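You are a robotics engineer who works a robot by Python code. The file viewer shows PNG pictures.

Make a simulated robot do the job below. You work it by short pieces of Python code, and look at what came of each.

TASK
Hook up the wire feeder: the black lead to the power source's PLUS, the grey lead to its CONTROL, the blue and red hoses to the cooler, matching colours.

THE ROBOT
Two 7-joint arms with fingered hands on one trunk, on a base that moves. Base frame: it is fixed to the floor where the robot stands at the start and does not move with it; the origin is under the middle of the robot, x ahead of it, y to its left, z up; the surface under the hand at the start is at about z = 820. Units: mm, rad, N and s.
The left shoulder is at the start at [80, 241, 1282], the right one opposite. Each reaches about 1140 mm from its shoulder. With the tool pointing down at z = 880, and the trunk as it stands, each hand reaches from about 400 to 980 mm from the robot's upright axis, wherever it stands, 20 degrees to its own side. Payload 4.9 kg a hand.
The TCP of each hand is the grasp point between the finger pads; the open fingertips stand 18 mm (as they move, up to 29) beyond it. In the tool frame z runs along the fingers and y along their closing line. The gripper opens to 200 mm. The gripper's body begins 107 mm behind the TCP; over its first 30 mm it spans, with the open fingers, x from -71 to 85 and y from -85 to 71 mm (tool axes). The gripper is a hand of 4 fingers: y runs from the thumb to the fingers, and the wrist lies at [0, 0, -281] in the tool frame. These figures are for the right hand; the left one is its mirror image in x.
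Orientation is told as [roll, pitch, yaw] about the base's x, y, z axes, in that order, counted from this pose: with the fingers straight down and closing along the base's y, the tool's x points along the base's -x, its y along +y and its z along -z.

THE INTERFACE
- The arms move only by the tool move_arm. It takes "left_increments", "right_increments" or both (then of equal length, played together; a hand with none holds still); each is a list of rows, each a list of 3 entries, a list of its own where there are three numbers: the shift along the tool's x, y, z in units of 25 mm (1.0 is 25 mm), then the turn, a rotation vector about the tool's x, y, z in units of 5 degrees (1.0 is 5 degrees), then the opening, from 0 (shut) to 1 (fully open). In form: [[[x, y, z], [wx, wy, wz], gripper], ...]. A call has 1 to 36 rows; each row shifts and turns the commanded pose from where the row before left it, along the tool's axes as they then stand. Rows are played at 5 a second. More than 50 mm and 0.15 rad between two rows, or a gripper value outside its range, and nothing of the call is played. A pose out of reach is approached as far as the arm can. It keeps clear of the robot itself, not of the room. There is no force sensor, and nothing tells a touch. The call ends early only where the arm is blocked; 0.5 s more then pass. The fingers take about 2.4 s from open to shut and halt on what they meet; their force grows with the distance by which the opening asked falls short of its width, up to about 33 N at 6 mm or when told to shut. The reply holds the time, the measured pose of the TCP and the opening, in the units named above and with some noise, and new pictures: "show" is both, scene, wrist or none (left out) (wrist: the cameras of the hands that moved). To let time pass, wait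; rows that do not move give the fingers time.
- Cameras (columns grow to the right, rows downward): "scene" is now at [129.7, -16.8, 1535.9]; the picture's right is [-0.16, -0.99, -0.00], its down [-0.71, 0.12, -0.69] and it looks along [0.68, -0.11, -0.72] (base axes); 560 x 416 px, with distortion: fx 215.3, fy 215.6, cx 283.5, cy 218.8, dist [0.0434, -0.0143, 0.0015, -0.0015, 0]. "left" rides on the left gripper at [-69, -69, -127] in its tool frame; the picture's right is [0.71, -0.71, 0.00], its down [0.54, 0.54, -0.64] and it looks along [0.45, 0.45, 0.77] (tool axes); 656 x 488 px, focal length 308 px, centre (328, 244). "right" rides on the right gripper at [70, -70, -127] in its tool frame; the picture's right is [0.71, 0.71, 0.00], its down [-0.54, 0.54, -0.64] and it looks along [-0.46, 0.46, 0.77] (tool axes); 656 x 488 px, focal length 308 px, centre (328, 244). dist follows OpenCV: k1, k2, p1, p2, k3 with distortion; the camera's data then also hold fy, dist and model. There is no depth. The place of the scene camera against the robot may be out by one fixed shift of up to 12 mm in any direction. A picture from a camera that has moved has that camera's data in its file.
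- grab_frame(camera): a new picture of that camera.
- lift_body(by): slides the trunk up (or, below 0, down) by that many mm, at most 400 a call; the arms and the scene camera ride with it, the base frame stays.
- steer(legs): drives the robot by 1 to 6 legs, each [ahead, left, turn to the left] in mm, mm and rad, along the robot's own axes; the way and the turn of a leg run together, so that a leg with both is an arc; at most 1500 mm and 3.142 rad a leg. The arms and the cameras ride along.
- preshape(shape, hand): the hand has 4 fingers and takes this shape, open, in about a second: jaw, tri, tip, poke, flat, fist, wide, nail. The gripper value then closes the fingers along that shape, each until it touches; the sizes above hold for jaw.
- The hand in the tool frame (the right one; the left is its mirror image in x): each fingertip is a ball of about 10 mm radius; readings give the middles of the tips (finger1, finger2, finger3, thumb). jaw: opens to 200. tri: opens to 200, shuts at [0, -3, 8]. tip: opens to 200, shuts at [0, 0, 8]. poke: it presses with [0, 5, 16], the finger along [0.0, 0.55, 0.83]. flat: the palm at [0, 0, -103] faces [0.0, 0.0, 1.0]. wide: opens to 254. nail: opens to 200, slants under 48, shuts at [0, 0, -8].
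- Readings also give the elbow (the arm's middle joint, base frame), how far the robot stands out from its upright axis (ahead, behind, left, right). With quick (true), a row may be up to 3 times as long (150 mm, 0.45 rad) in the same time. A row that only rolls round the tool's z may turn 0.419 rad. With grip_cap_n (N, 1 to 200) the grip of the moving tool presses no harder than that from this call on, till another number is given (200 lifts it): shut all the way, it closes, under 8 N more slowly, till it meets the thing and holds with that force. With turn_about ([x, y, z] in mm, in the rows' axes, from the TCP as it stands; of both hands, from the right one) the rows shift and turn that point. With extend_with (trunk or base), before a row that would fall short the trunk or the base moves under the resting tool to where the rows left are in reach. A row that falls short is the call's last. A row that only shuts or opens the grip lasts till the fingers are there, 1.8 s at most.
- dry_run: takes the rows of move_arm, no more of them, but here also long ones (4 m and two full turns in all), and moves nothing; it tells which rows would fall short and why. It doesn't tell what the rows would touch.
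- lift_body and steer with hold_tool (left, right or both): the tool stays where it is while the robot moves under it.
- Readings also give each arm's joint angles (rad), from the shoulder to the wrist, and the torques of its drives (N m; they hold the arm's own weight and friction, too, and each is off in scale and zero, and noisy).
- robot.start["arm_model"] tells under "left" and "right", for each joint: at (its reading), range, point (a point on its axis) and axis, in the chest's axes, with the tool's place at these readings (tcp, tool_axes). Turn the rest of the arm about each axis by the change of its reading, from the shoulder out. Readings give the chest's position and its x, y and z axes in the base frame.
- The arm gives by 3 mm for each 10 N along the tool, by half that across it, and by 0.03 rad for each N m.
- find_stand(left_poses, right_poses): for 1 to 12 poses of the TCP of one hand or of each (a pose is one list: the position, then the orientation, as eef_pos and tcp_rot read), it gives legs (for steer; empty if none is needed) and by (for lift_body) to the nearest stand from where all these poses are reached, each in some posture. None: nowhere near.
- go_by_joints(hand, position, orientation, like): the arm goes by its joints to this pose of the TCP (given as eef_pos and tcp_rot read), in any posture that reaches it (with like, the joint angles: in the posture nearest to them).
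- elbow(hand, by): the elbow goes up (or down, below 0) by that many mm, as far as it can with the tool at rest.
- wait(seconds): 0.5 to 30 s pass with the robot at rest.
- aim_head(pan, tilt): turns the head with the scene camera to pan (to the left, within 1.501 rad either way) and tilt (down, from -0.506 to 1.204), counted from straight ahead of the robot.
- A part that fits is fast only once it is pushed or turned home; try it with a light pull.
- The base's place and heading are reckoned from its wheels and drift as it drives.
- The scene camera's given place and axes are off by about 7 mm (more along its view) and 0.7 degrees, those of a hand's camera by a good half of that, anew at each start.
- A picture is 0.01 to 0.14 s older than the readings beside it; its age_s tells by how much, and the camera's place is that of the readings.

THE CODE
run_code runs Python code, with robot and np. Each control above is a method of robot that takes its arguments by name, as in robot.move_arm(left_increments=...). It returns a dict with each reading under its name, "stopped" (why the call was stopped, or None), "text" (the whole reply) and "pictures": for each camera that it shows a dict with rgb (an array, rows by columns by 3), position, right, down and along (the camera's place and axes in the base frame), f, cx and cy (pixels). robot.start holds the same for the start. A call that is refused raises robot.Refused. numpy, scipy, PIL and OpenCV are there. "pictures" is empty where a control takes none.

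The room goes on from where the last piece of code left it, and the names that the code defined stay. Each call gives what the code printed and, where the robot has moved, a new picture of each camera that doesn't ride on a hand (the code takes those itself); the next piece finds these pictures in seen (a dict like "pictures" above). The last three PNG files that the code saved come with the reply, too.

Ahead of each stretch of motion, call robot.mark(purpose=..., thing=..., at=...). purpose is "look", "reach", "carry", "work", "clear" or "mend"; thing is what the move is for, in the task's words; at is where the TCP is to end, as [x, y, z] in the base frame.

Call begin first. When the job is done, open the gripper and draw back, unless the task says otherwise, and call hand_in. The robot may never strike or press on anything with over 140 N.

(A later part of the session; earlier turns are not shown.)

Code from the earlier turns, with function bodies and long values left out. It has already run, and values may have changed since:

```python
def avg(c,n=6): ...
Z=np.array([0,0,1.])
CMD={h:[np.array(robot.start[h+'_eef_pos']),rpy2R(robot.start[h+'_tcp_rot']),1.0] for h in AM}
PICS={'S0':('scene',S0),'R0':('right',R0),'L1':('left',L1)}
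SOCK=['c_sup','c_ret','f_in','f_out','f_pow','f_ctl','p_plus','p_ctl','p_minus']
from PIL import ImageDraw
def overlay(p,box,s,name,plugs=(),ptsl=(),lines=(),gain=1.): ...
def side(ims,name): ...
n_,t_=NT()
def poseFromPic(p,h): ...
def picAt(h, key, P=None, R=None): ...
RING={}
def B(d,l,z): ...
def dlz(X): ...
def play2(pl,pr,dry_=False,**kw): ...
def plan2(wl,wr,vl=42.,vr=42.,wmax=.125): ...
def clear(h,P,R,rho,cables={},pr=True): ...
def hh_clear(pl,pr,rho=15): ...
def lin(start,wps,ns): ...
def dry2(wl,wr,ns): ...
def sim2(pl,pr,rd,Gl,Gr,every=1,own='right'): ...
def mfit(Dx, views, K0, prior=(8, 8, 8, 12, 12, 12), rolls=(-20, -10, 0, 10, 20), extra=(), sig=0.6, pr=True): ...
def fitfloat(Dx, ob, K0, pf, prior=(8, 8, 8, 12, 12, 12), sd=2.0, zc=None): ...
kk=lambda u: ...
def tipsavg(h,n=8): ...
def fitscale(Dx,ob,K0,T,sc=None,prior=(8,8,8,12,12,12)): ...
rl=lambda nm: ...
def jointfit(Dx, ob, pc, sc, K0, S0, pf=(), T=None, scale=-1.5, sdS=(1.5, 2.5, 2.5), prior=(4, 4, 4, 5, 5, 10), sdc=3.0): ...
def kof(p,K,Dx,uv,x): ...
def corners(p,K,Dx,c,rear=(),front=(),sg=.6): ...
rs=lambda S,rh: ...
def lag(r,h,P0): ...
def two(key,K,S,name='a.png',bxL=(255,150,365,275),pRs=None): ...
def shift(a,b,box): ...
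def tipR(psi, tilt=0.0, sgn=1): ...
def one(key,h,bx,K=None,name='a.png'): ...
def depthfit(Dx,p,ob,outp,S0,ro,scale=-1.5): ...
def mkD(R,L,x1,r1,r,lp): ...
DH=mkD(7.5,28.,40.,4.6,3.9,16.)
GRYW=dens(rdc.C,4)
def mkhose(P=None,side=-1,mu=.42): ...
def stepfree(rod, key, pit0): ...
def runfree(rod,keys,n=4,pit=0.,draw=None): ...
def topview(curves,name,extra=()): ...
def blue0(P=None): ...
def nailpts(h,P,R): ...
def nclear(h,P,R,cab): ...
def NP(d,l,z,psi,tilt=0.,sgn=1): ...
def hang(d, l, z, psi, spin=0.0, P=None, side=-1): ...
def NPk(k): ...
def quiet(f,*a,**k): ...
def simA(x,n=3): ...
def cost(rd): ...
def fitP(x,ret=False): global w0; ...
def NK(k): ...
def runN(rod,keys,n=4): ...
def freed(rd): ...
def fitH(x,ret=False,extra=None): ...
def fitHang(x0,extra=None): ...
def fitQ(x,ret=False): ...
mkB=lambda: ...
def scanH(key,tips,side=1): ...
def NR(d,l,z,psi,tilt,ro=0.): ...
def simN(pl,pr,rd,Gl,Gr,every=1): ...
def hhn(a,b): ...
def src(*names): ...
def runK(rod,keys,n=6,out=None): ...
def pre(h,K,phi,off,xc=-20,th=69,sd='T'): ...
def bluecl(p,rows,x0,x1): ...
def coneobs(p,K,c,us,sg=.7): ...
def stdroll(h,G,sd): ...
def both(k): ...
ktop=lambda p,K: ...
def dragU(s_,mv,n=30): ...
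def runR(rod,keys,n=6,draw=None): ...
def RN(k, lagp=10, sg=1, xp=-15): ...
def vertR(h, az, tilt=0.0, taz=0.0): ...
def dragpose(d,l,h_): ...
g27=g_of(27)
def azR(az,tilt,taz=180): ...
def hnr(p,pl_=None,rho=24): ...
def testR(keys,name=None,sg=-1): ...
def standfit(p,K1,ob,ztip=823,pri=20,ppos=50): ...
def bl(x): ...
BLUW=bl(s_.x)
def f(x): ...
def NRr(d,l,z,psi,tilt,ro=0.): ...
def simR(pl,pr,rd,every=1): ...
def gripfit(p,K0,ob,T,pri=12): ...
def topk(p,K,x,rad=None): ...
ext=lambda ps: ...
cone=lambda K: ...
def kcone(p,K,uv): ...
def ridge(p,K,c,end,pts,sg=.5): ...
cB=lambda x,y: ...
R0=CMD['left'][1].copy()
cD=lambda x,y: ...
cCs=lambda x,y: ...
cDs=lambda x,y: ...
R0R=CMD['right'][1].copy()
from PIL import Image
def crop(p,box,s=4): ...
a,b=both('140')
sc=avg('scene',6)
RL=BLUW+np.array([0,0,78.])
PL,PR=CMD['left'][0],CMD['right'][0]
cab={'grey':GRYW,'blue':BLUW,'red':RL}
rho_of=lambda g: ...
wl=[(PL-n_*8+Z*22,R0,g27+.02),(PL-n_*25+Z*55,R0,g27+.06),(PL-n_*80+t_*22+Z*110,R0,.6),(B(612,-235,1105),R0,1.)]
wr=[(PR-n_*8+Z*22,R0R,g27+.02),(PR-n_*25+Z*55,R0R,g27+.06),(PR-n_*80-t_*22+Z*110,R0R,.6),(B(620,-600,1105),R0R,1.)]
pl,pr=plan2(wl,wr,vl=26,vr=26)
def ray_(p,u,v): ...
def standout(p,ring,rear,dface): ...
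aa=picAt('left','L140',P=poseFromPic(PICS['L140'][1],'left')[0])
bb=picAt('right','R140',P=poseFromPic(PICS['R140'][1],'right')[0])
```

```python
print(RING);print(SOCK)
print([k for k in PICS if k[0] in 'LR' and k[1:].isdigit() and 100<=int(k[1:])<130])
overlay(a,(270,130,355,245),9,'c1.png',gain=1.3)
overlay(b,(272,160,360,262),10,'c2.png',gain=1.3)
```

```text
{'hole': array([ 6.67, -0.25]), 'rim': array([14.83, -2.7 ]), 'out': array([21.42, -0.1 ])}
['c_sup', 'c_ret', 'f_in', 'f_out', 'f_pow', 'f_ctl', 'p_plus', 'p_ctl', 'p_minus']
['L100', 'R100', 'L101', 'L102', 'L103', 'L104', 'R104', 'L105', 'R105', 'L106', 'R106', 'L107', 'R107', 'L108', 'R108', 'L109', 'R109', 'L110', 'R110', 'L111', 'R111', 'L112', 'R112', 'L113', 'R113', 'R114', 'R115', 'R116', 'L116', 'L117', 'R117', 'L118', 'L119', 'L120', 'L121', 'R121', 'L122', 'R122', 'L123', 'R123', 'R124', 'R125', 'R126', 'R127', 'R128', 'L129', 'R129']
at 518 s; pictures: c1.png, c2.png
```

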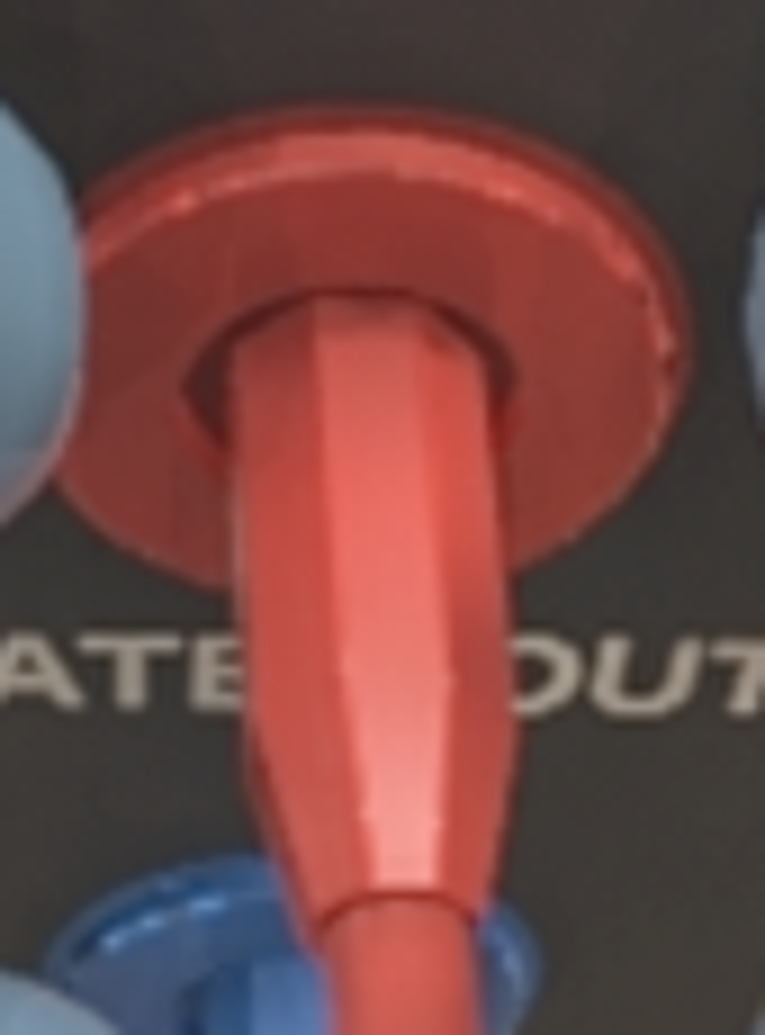

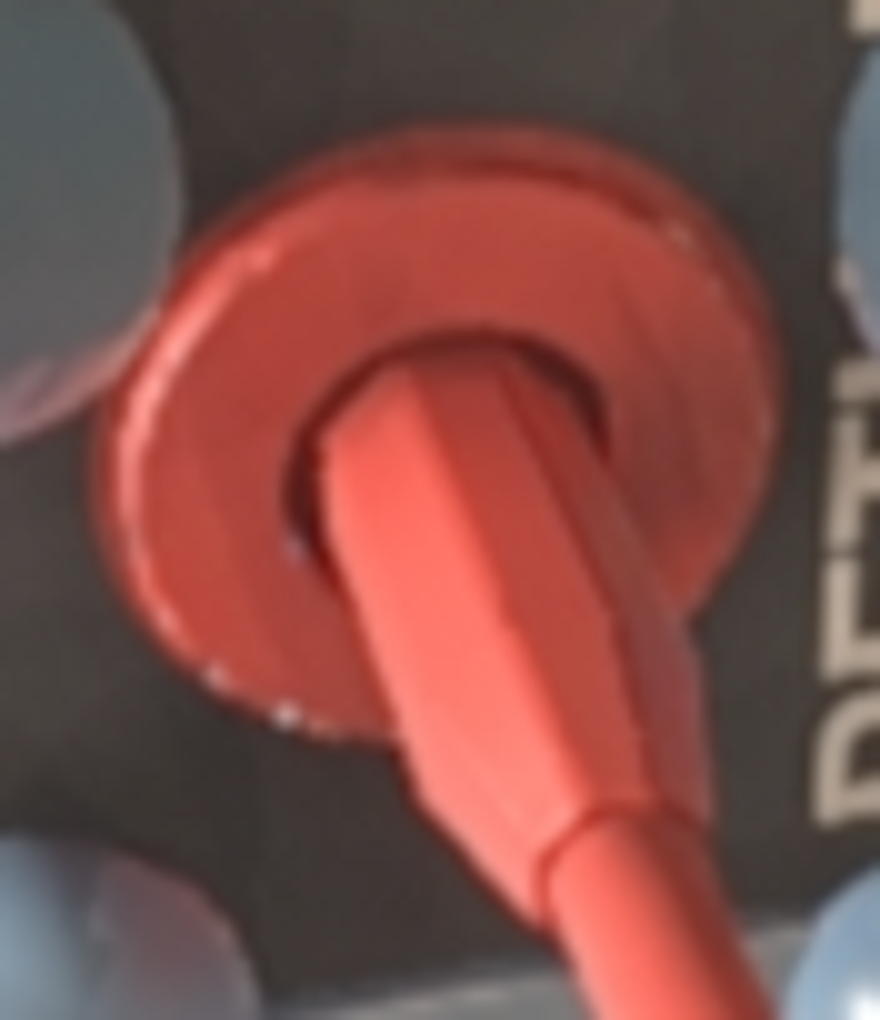

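```python
from scipy.optimize import least_squares
def onplane(p,uv,d):
    o=p['position'];out=[]
    for u,v in uv:
        r1=ray_(p,u,v);out.append(dlz(o+r1*(d-dlz(o)[0])/(r1@n_))[1:])
    return np.array(out)
def depthfit(p,org,s,rec,sh,cone,dface=813):
    f=lambda L:np.array(L)/s+org-.5
    X=onplane(p,f(rec),dface);c=least_squares(lambda x:np.linalg.norm(X-x[:2],axis=1)-x[2],[*X.mean(0),9]).x
    e=least_squares(lambda x:np.linalg.norm(onplane(p,f(sh),dface+x[0])-c[:2],axis=1)-7.25,[0.])
    e2=least_squares(lambda x:np.linalg.norm(onplane(p,f(cone),dface+x[0])-c[:2],axis=1)-4.6,[-39.])
    print('ring',c.round(2),'shoulder below face',e.x.round(2),e.fun.round(1),'cone end',e2.x.round(2),e2.fun.round(1))
depthfit(aa,np.array([270,130]),9,[(182,390),(205,345),(245,315),(300,293),(360,286),(420,300),(470,328),(505,360),(519,385),(200,435)],[(232,340),(270,312),(312,297),(360,296),(410,303),(450,330),(487,360)],[(312,940),(330,910),(360,893),(400,887),(440,892),(470,905),(487,925)])
depthfit(bb,np.array([272,160]),10,[(283,500),(290,450),(320,400),(370,355),(420,335),(470,328),(520,338),(570,365),(600,400),(612,440),(300,555)],[(322,440),(360,400),(400,362),(450,352),(500,350),(545,385),(590,430)],[(535,890),(545,850),(580,818),(620,802),(660,805),(700,825)])
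ks=[k for k in PICS if k[0]=='R' and k[1:].isdigit() and 108<=int(k[1:])<=123]
ims=[overlay(PICS[k][1],(200,100,460,330),1.2,None) for k in ks]
W=6;im=Image.new('RGB',(312*W,276*((len(ims)+W-1)//W)))
for i,x in enumerate(ims): ImageDraw.Draw(x).text((3,3),ks[i],fill=(255,255,0));im.paste(x,(312*(i%W),276*(i//W)))
im.save('c1.png')
```

```text
ring [-330.59  967.54    9.97] shoulder below face [2.26] [ 0.5  0.1 -0.  -0.3 -0.   0.   1.3] cone end [-37.58] [-0.7 -0.8 -0.2  0.1  0.4  0.7  1.1]
ring [-497.66  971.19   10.15] shoulder below face [2.28] [ 0.4 -0.4  0.2  0.1  0.7  0.5  2.1] cone end [-38.29] [-0.4 -0.2 -0.1  0.2  0.2  0.5]
at 518 s; pictures: c1.png
```

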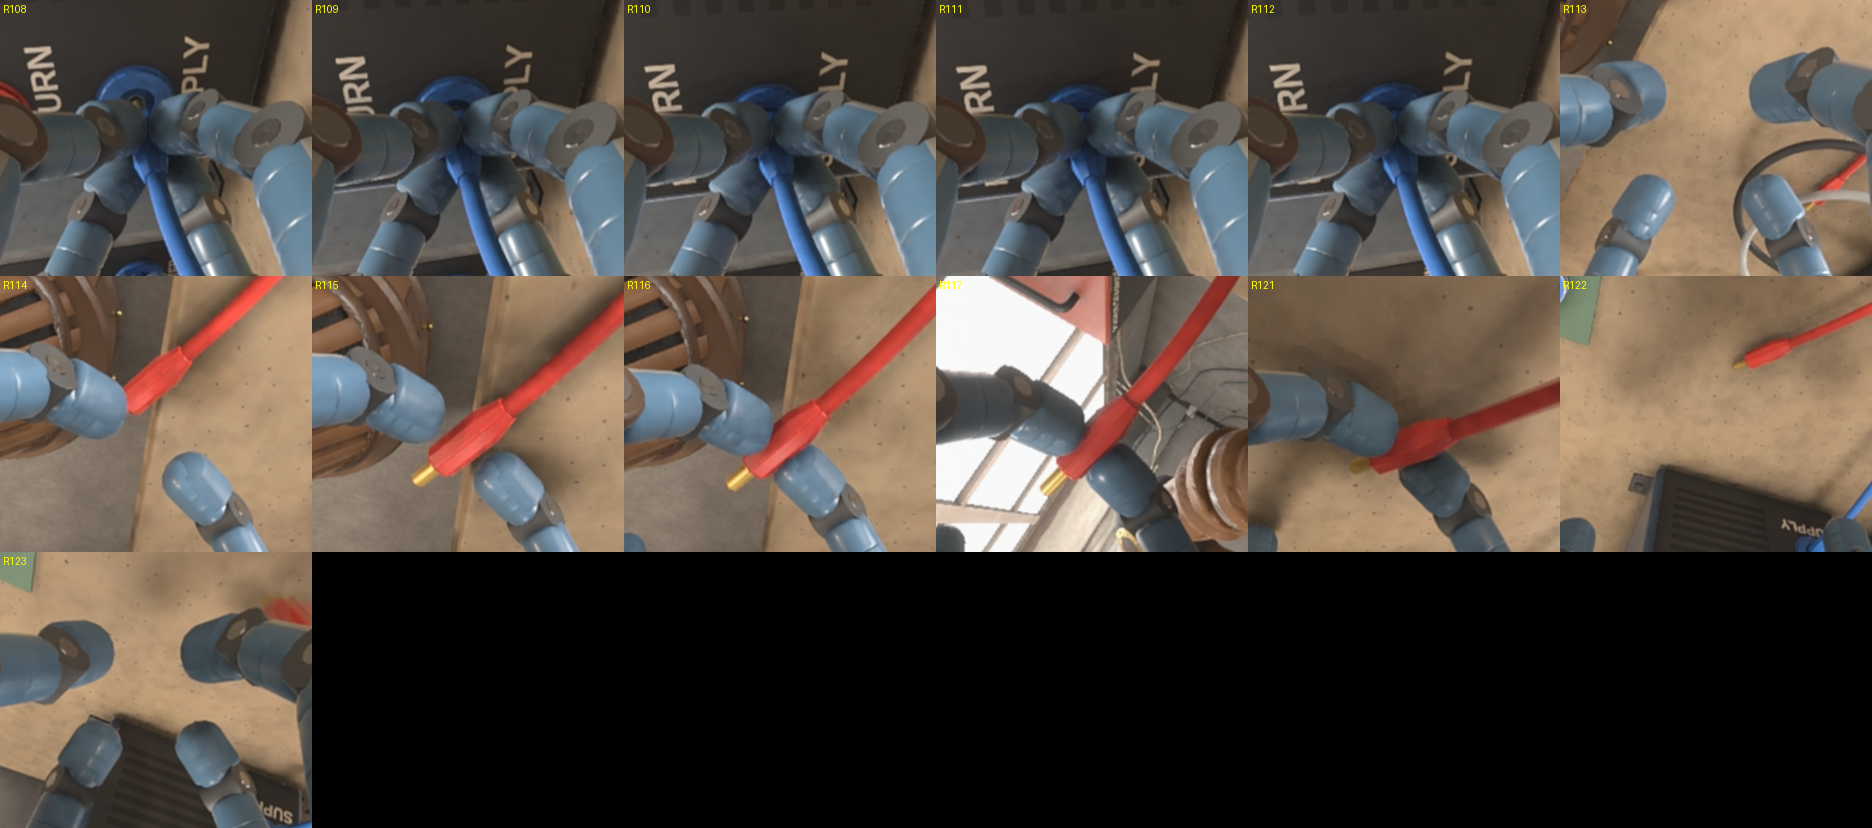

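```python
robot.mark(purpose="clear",thing="red hose, hands clear of the leads",at=np.array(pr[-1][0]).tolist())
r=play2(pl,pr)
```

```text
left t 521.8 stopped None pos [ 643.5  -91.3 1103.6] err [-2.35 -2.05 -1.4 ] rot err deg [ 0.03 -0.16  0.07] w 198.3
  q [0.7, 1.257, -2.449, 2.501, -0.48, -1.829, -1.927] elbow [449.4, 269.9, 1312.4] chest z 1479.1
  tips [[-110.3, 0.4, 8.1], [0.4, 110.6, 8.6], [110.3, 0.0, 8.1], [0.4, -110.0, 8.1]]
right t 521.8 stopped None pos [ 735.4 -442.8 1108.5] err [-1.23  0.07  3.5 ] rot err deg [ 0.13 -0.06  0.29] w 200.0
  q [1.55, 1.206, -2.562, 2.501, -0.824, -1.216, -0.658] elbow [408.8, -900.1, 1291.5] chest z 1479.1
  tips [[109.6, -0.3, 7.3], [0.8, 109.8, 7.8], [-110.0, 0.1, 7.7], [-0.3, -109.7, 8.3]]
at 522 s; pictures: scene
```

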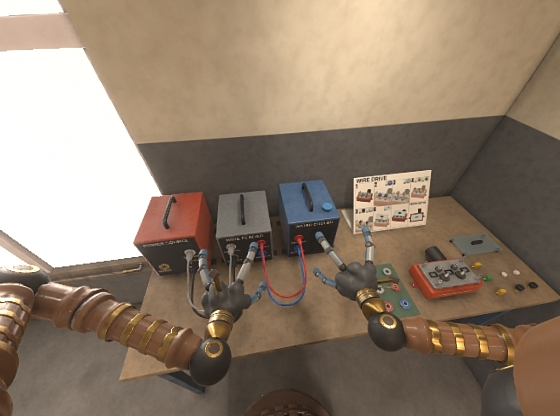

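```python
a,b=both('141');sc=avg('scene',8)
overlay(a,(0,0,656,488),2.4,'c1.png',gain=1.2)
overlay(b,(0,0,656,488),2.4,'c2.png',gain=1.2)
overlay(sc,(130,170,480,345),5,'c3.png',gain=1.2)
```

```text
left [-1.3 -1.1 -1.5]
right [-1.1  0.3  3.4]
at 522 s; pictures: c1.png, c2.png, c3.png
```

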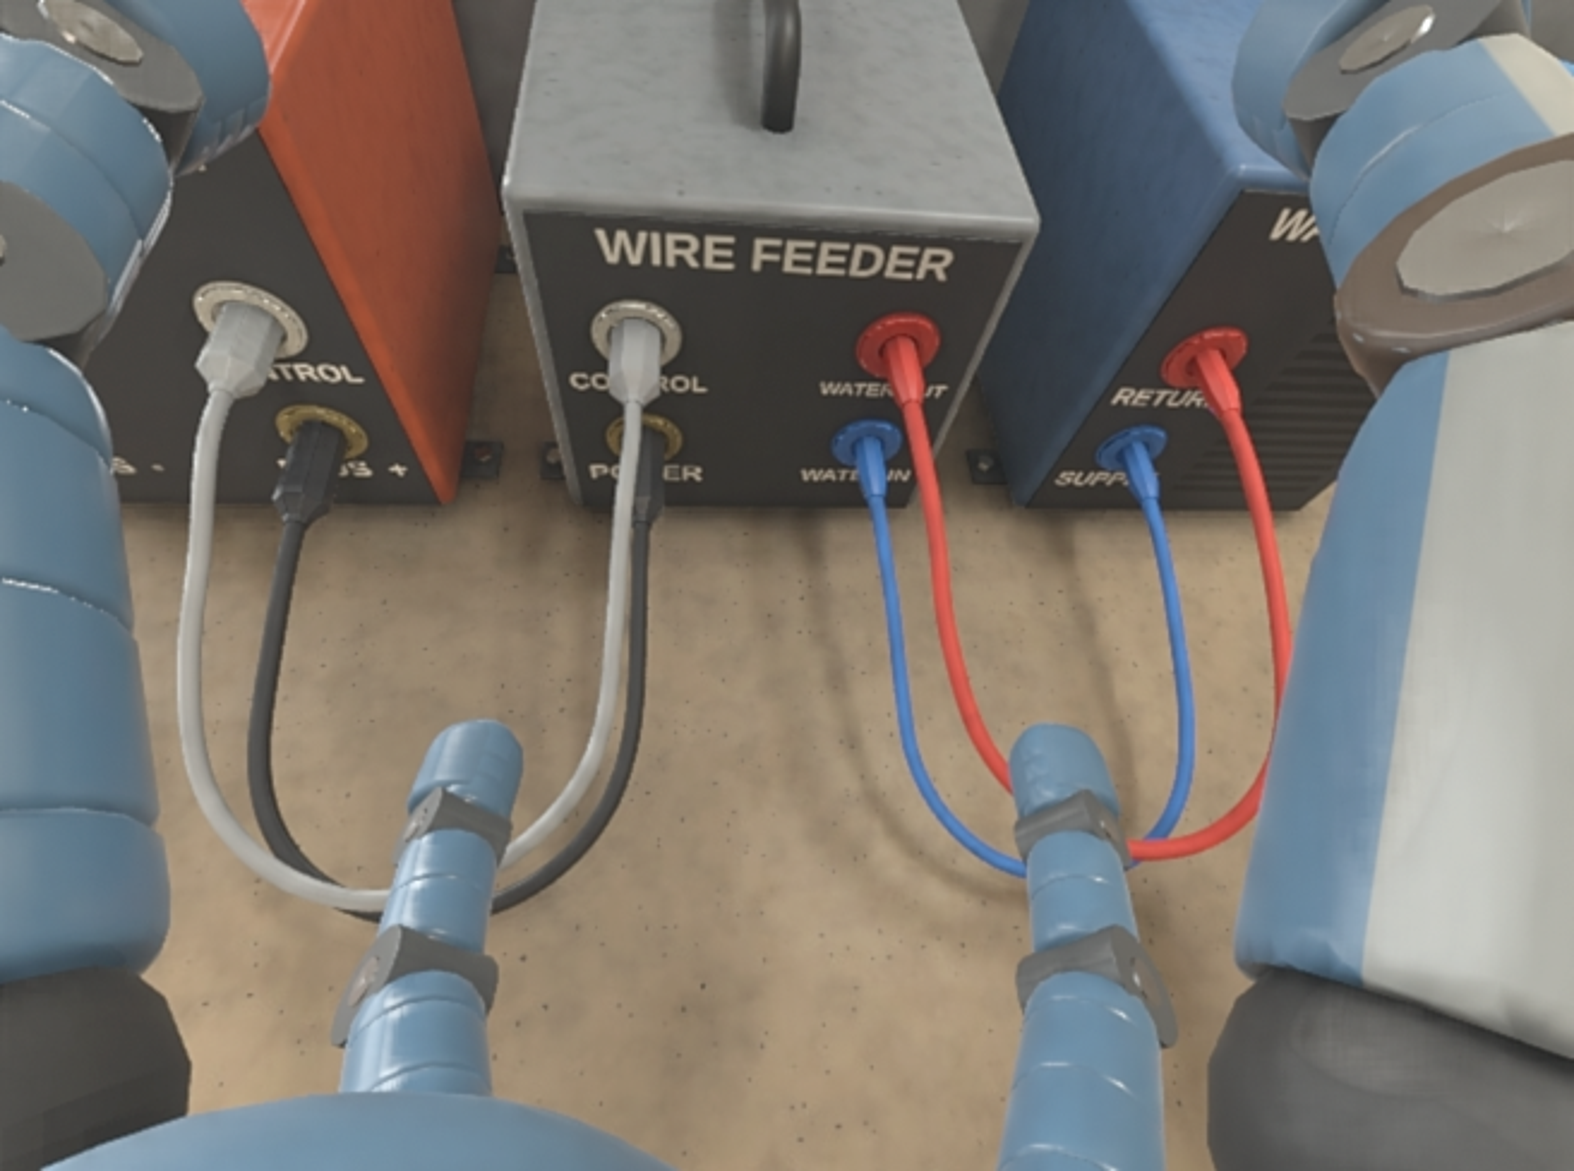

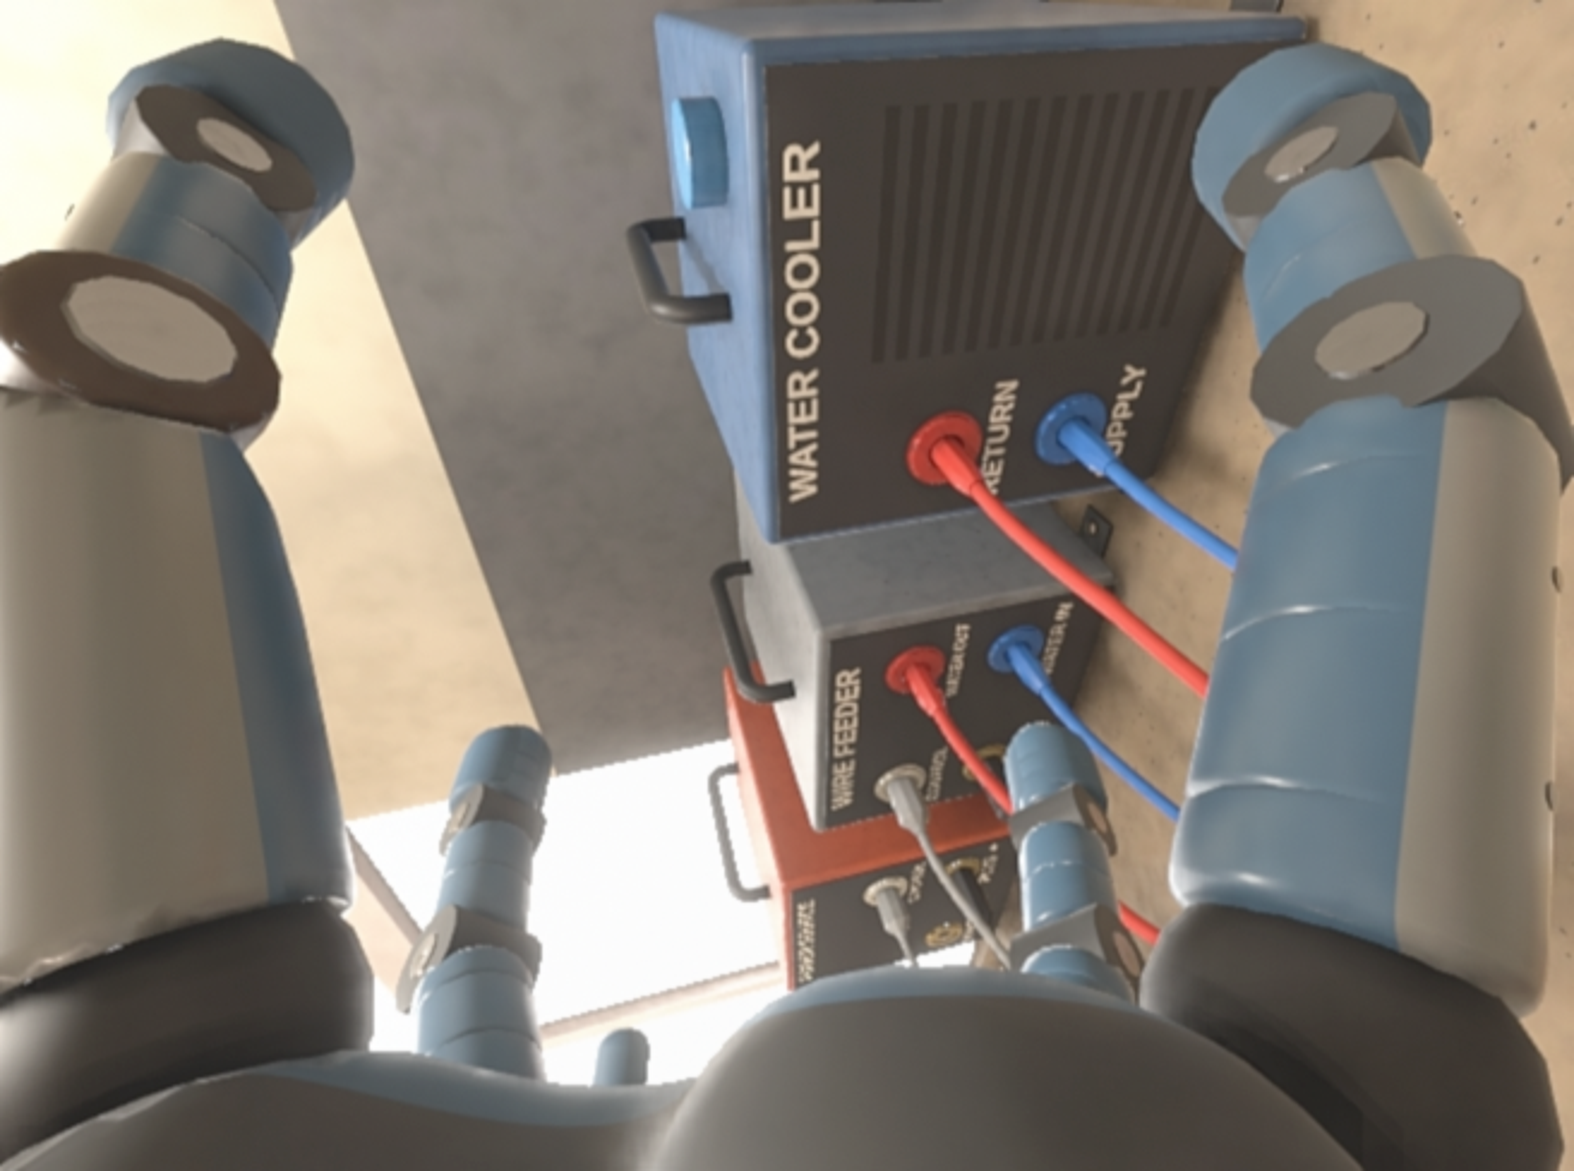

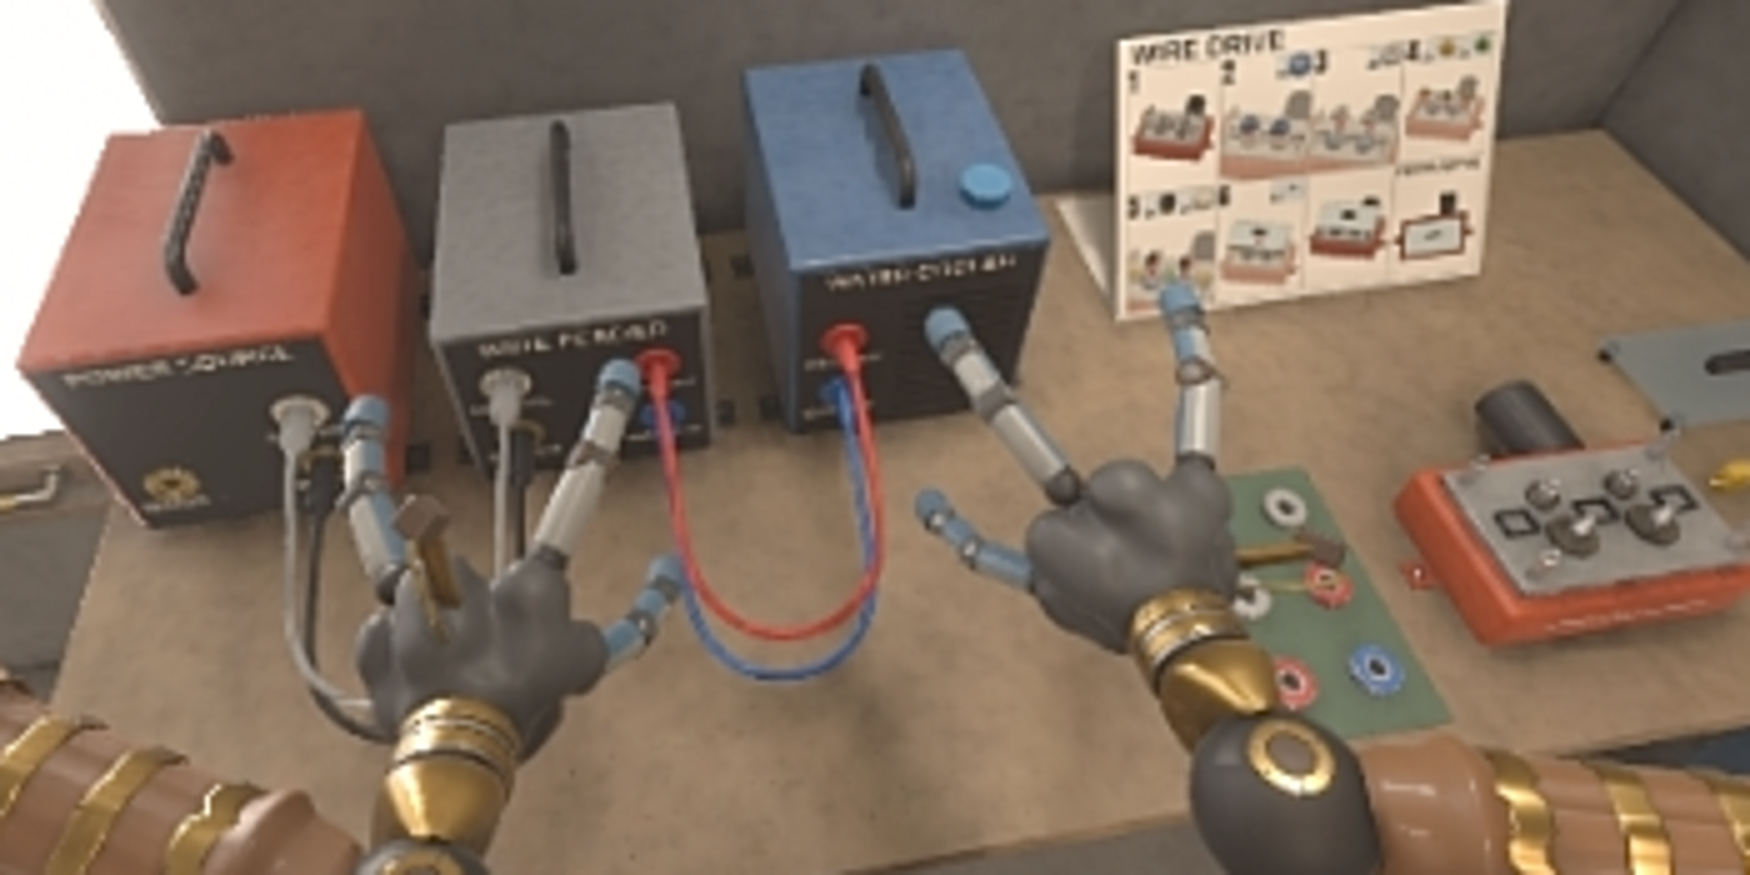

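```python
side([overlay(a,(65,105,180,230),7,None,gain=1.5),overlay(a,(230,110,310,235),7,None,gain=1.5)],'c1.png')
side([overlay(a,(325,115,540,220),8,None,gain=1.4)],'c2.png')
p0=robot.start['pictures']['scene']
print(p0['position'],sc['position'],[k for k in PICS if PICS[k][0] not in('left','right')][:40])
side([overlay(p0,(0,0,560,416),1.7,None),overlay(sc,(0,0,560,416),1.7,None)],'c3.png')
```

```text
[ 129.7  -16.8 1535.9] [ 284.4 -283.3 1733.7] ['S0', 'S23', 'S37', 'S38', 'S39', 'S40', 'S41', 'S44', 'S45', 'S46', 'S49', 'S51', 'S52', 'S61', 'S62', 'S63', 'S64', 'S67', 'S68', 'S69', 'S79', 'S85', 'S88', 'S89', 'S90', 'S91', 'S98', 'S99', 'S100', 'S111', 'S113', 'S117']
at 522 s; pictures: c1.png, c2.png, c3.png
```

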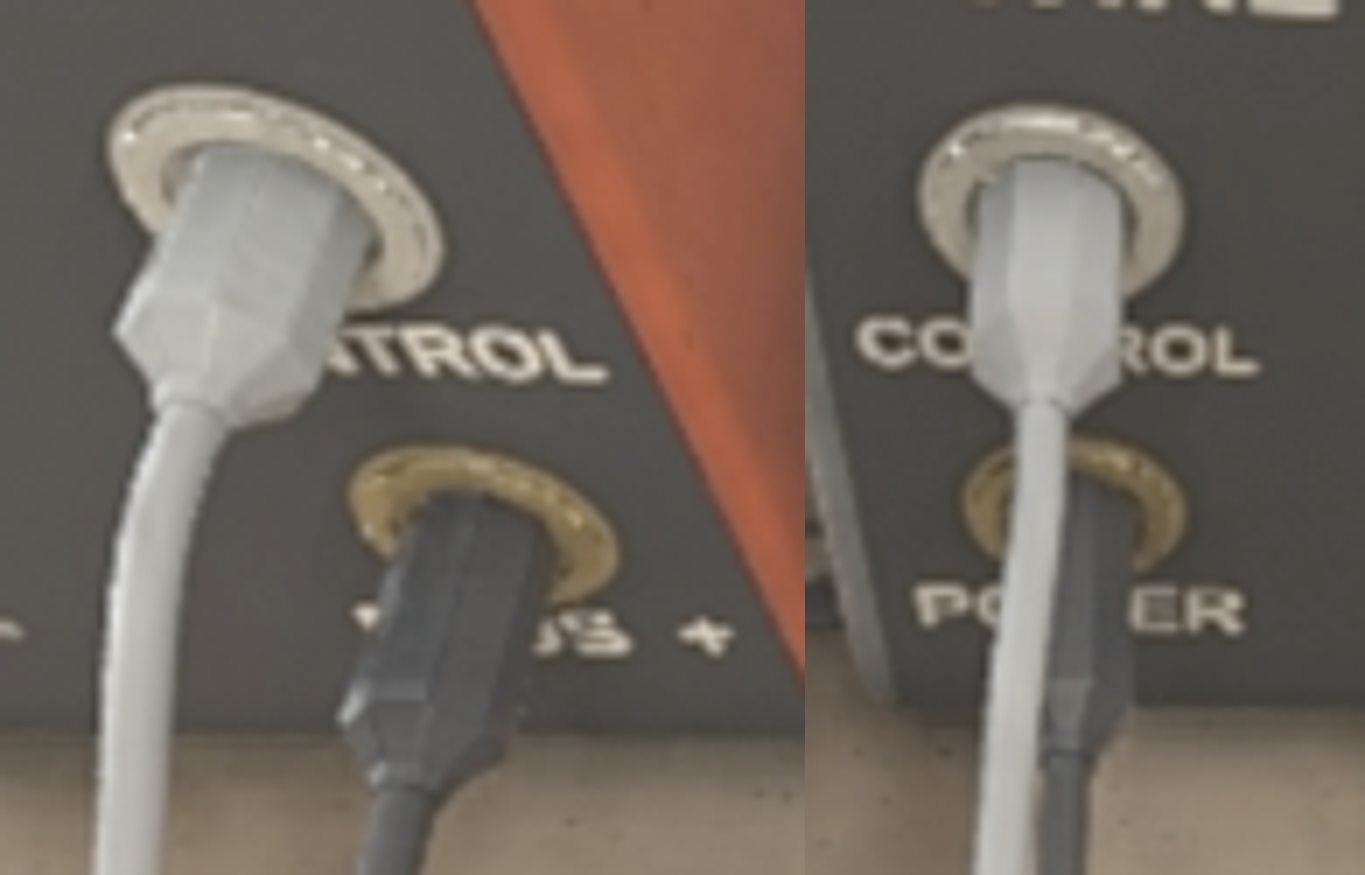

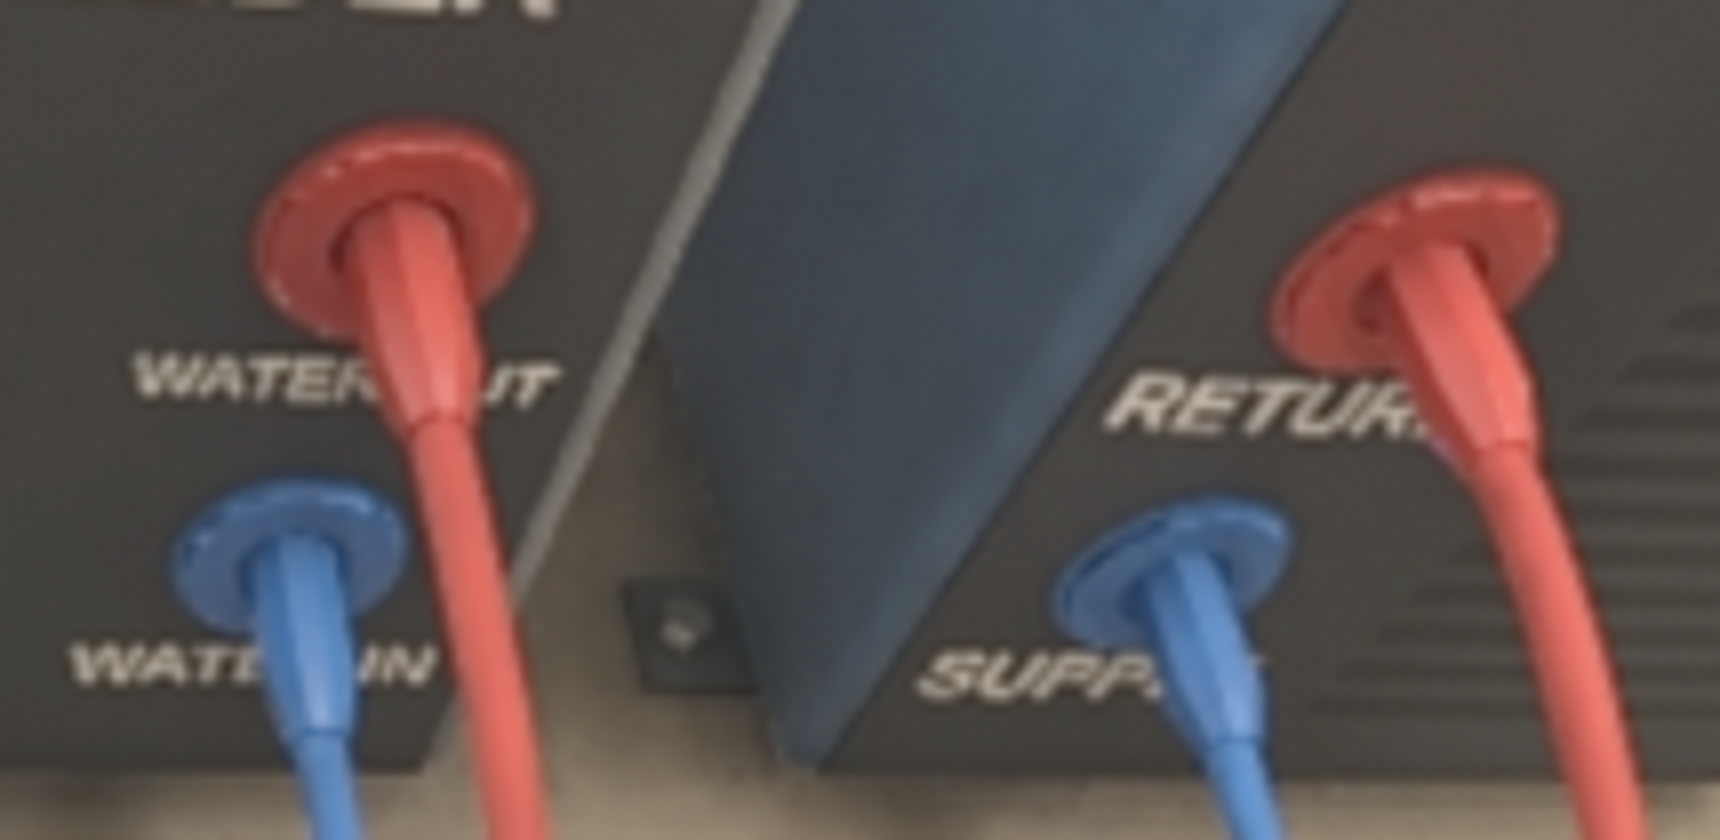

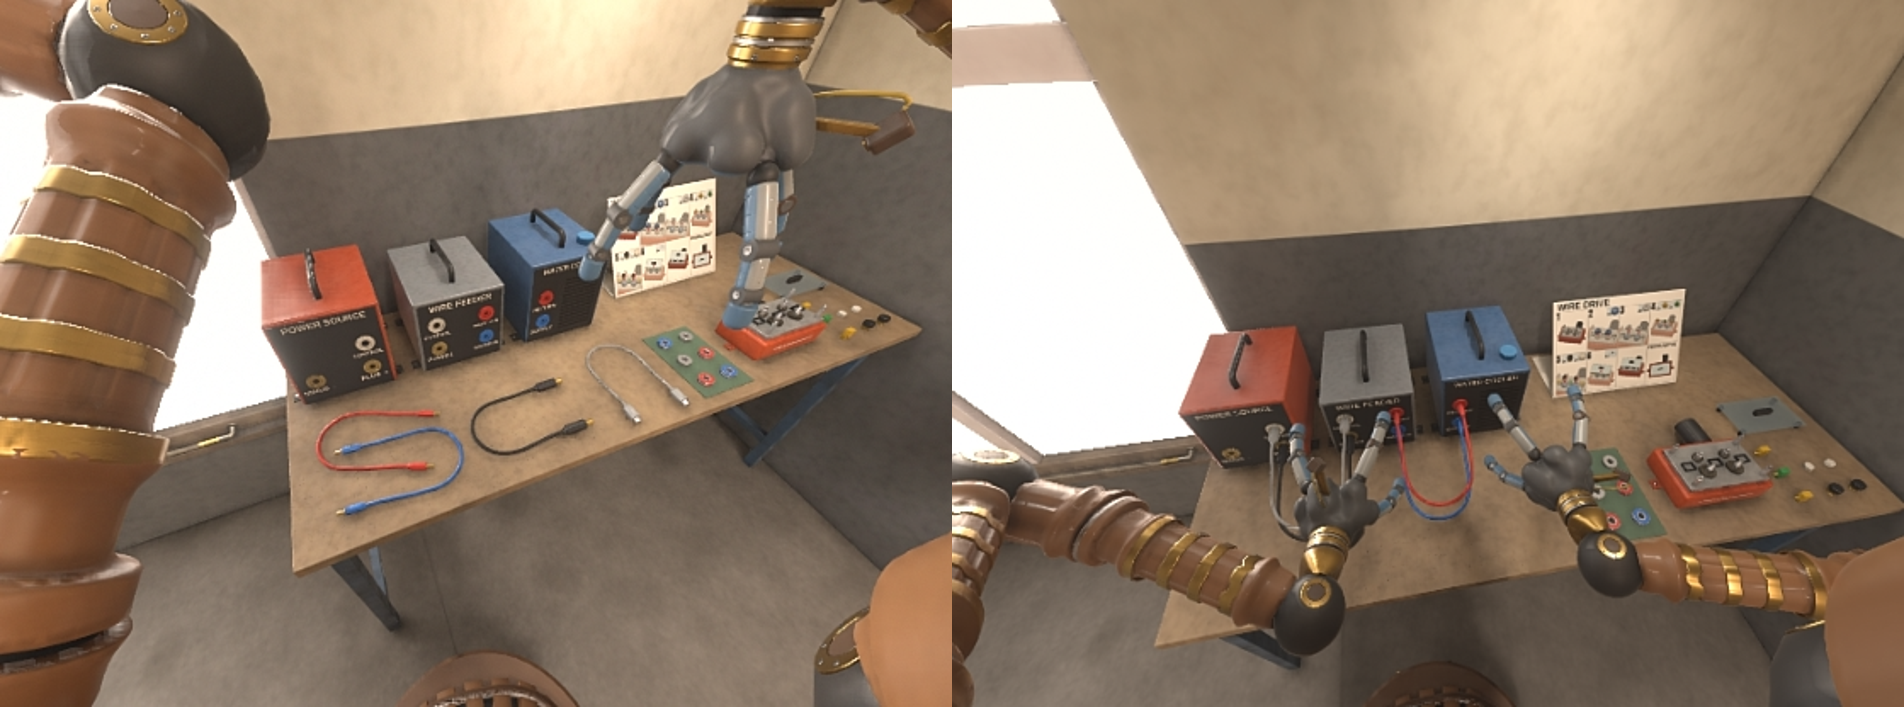

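Request:
hand_in()

```text
Handed in.
```

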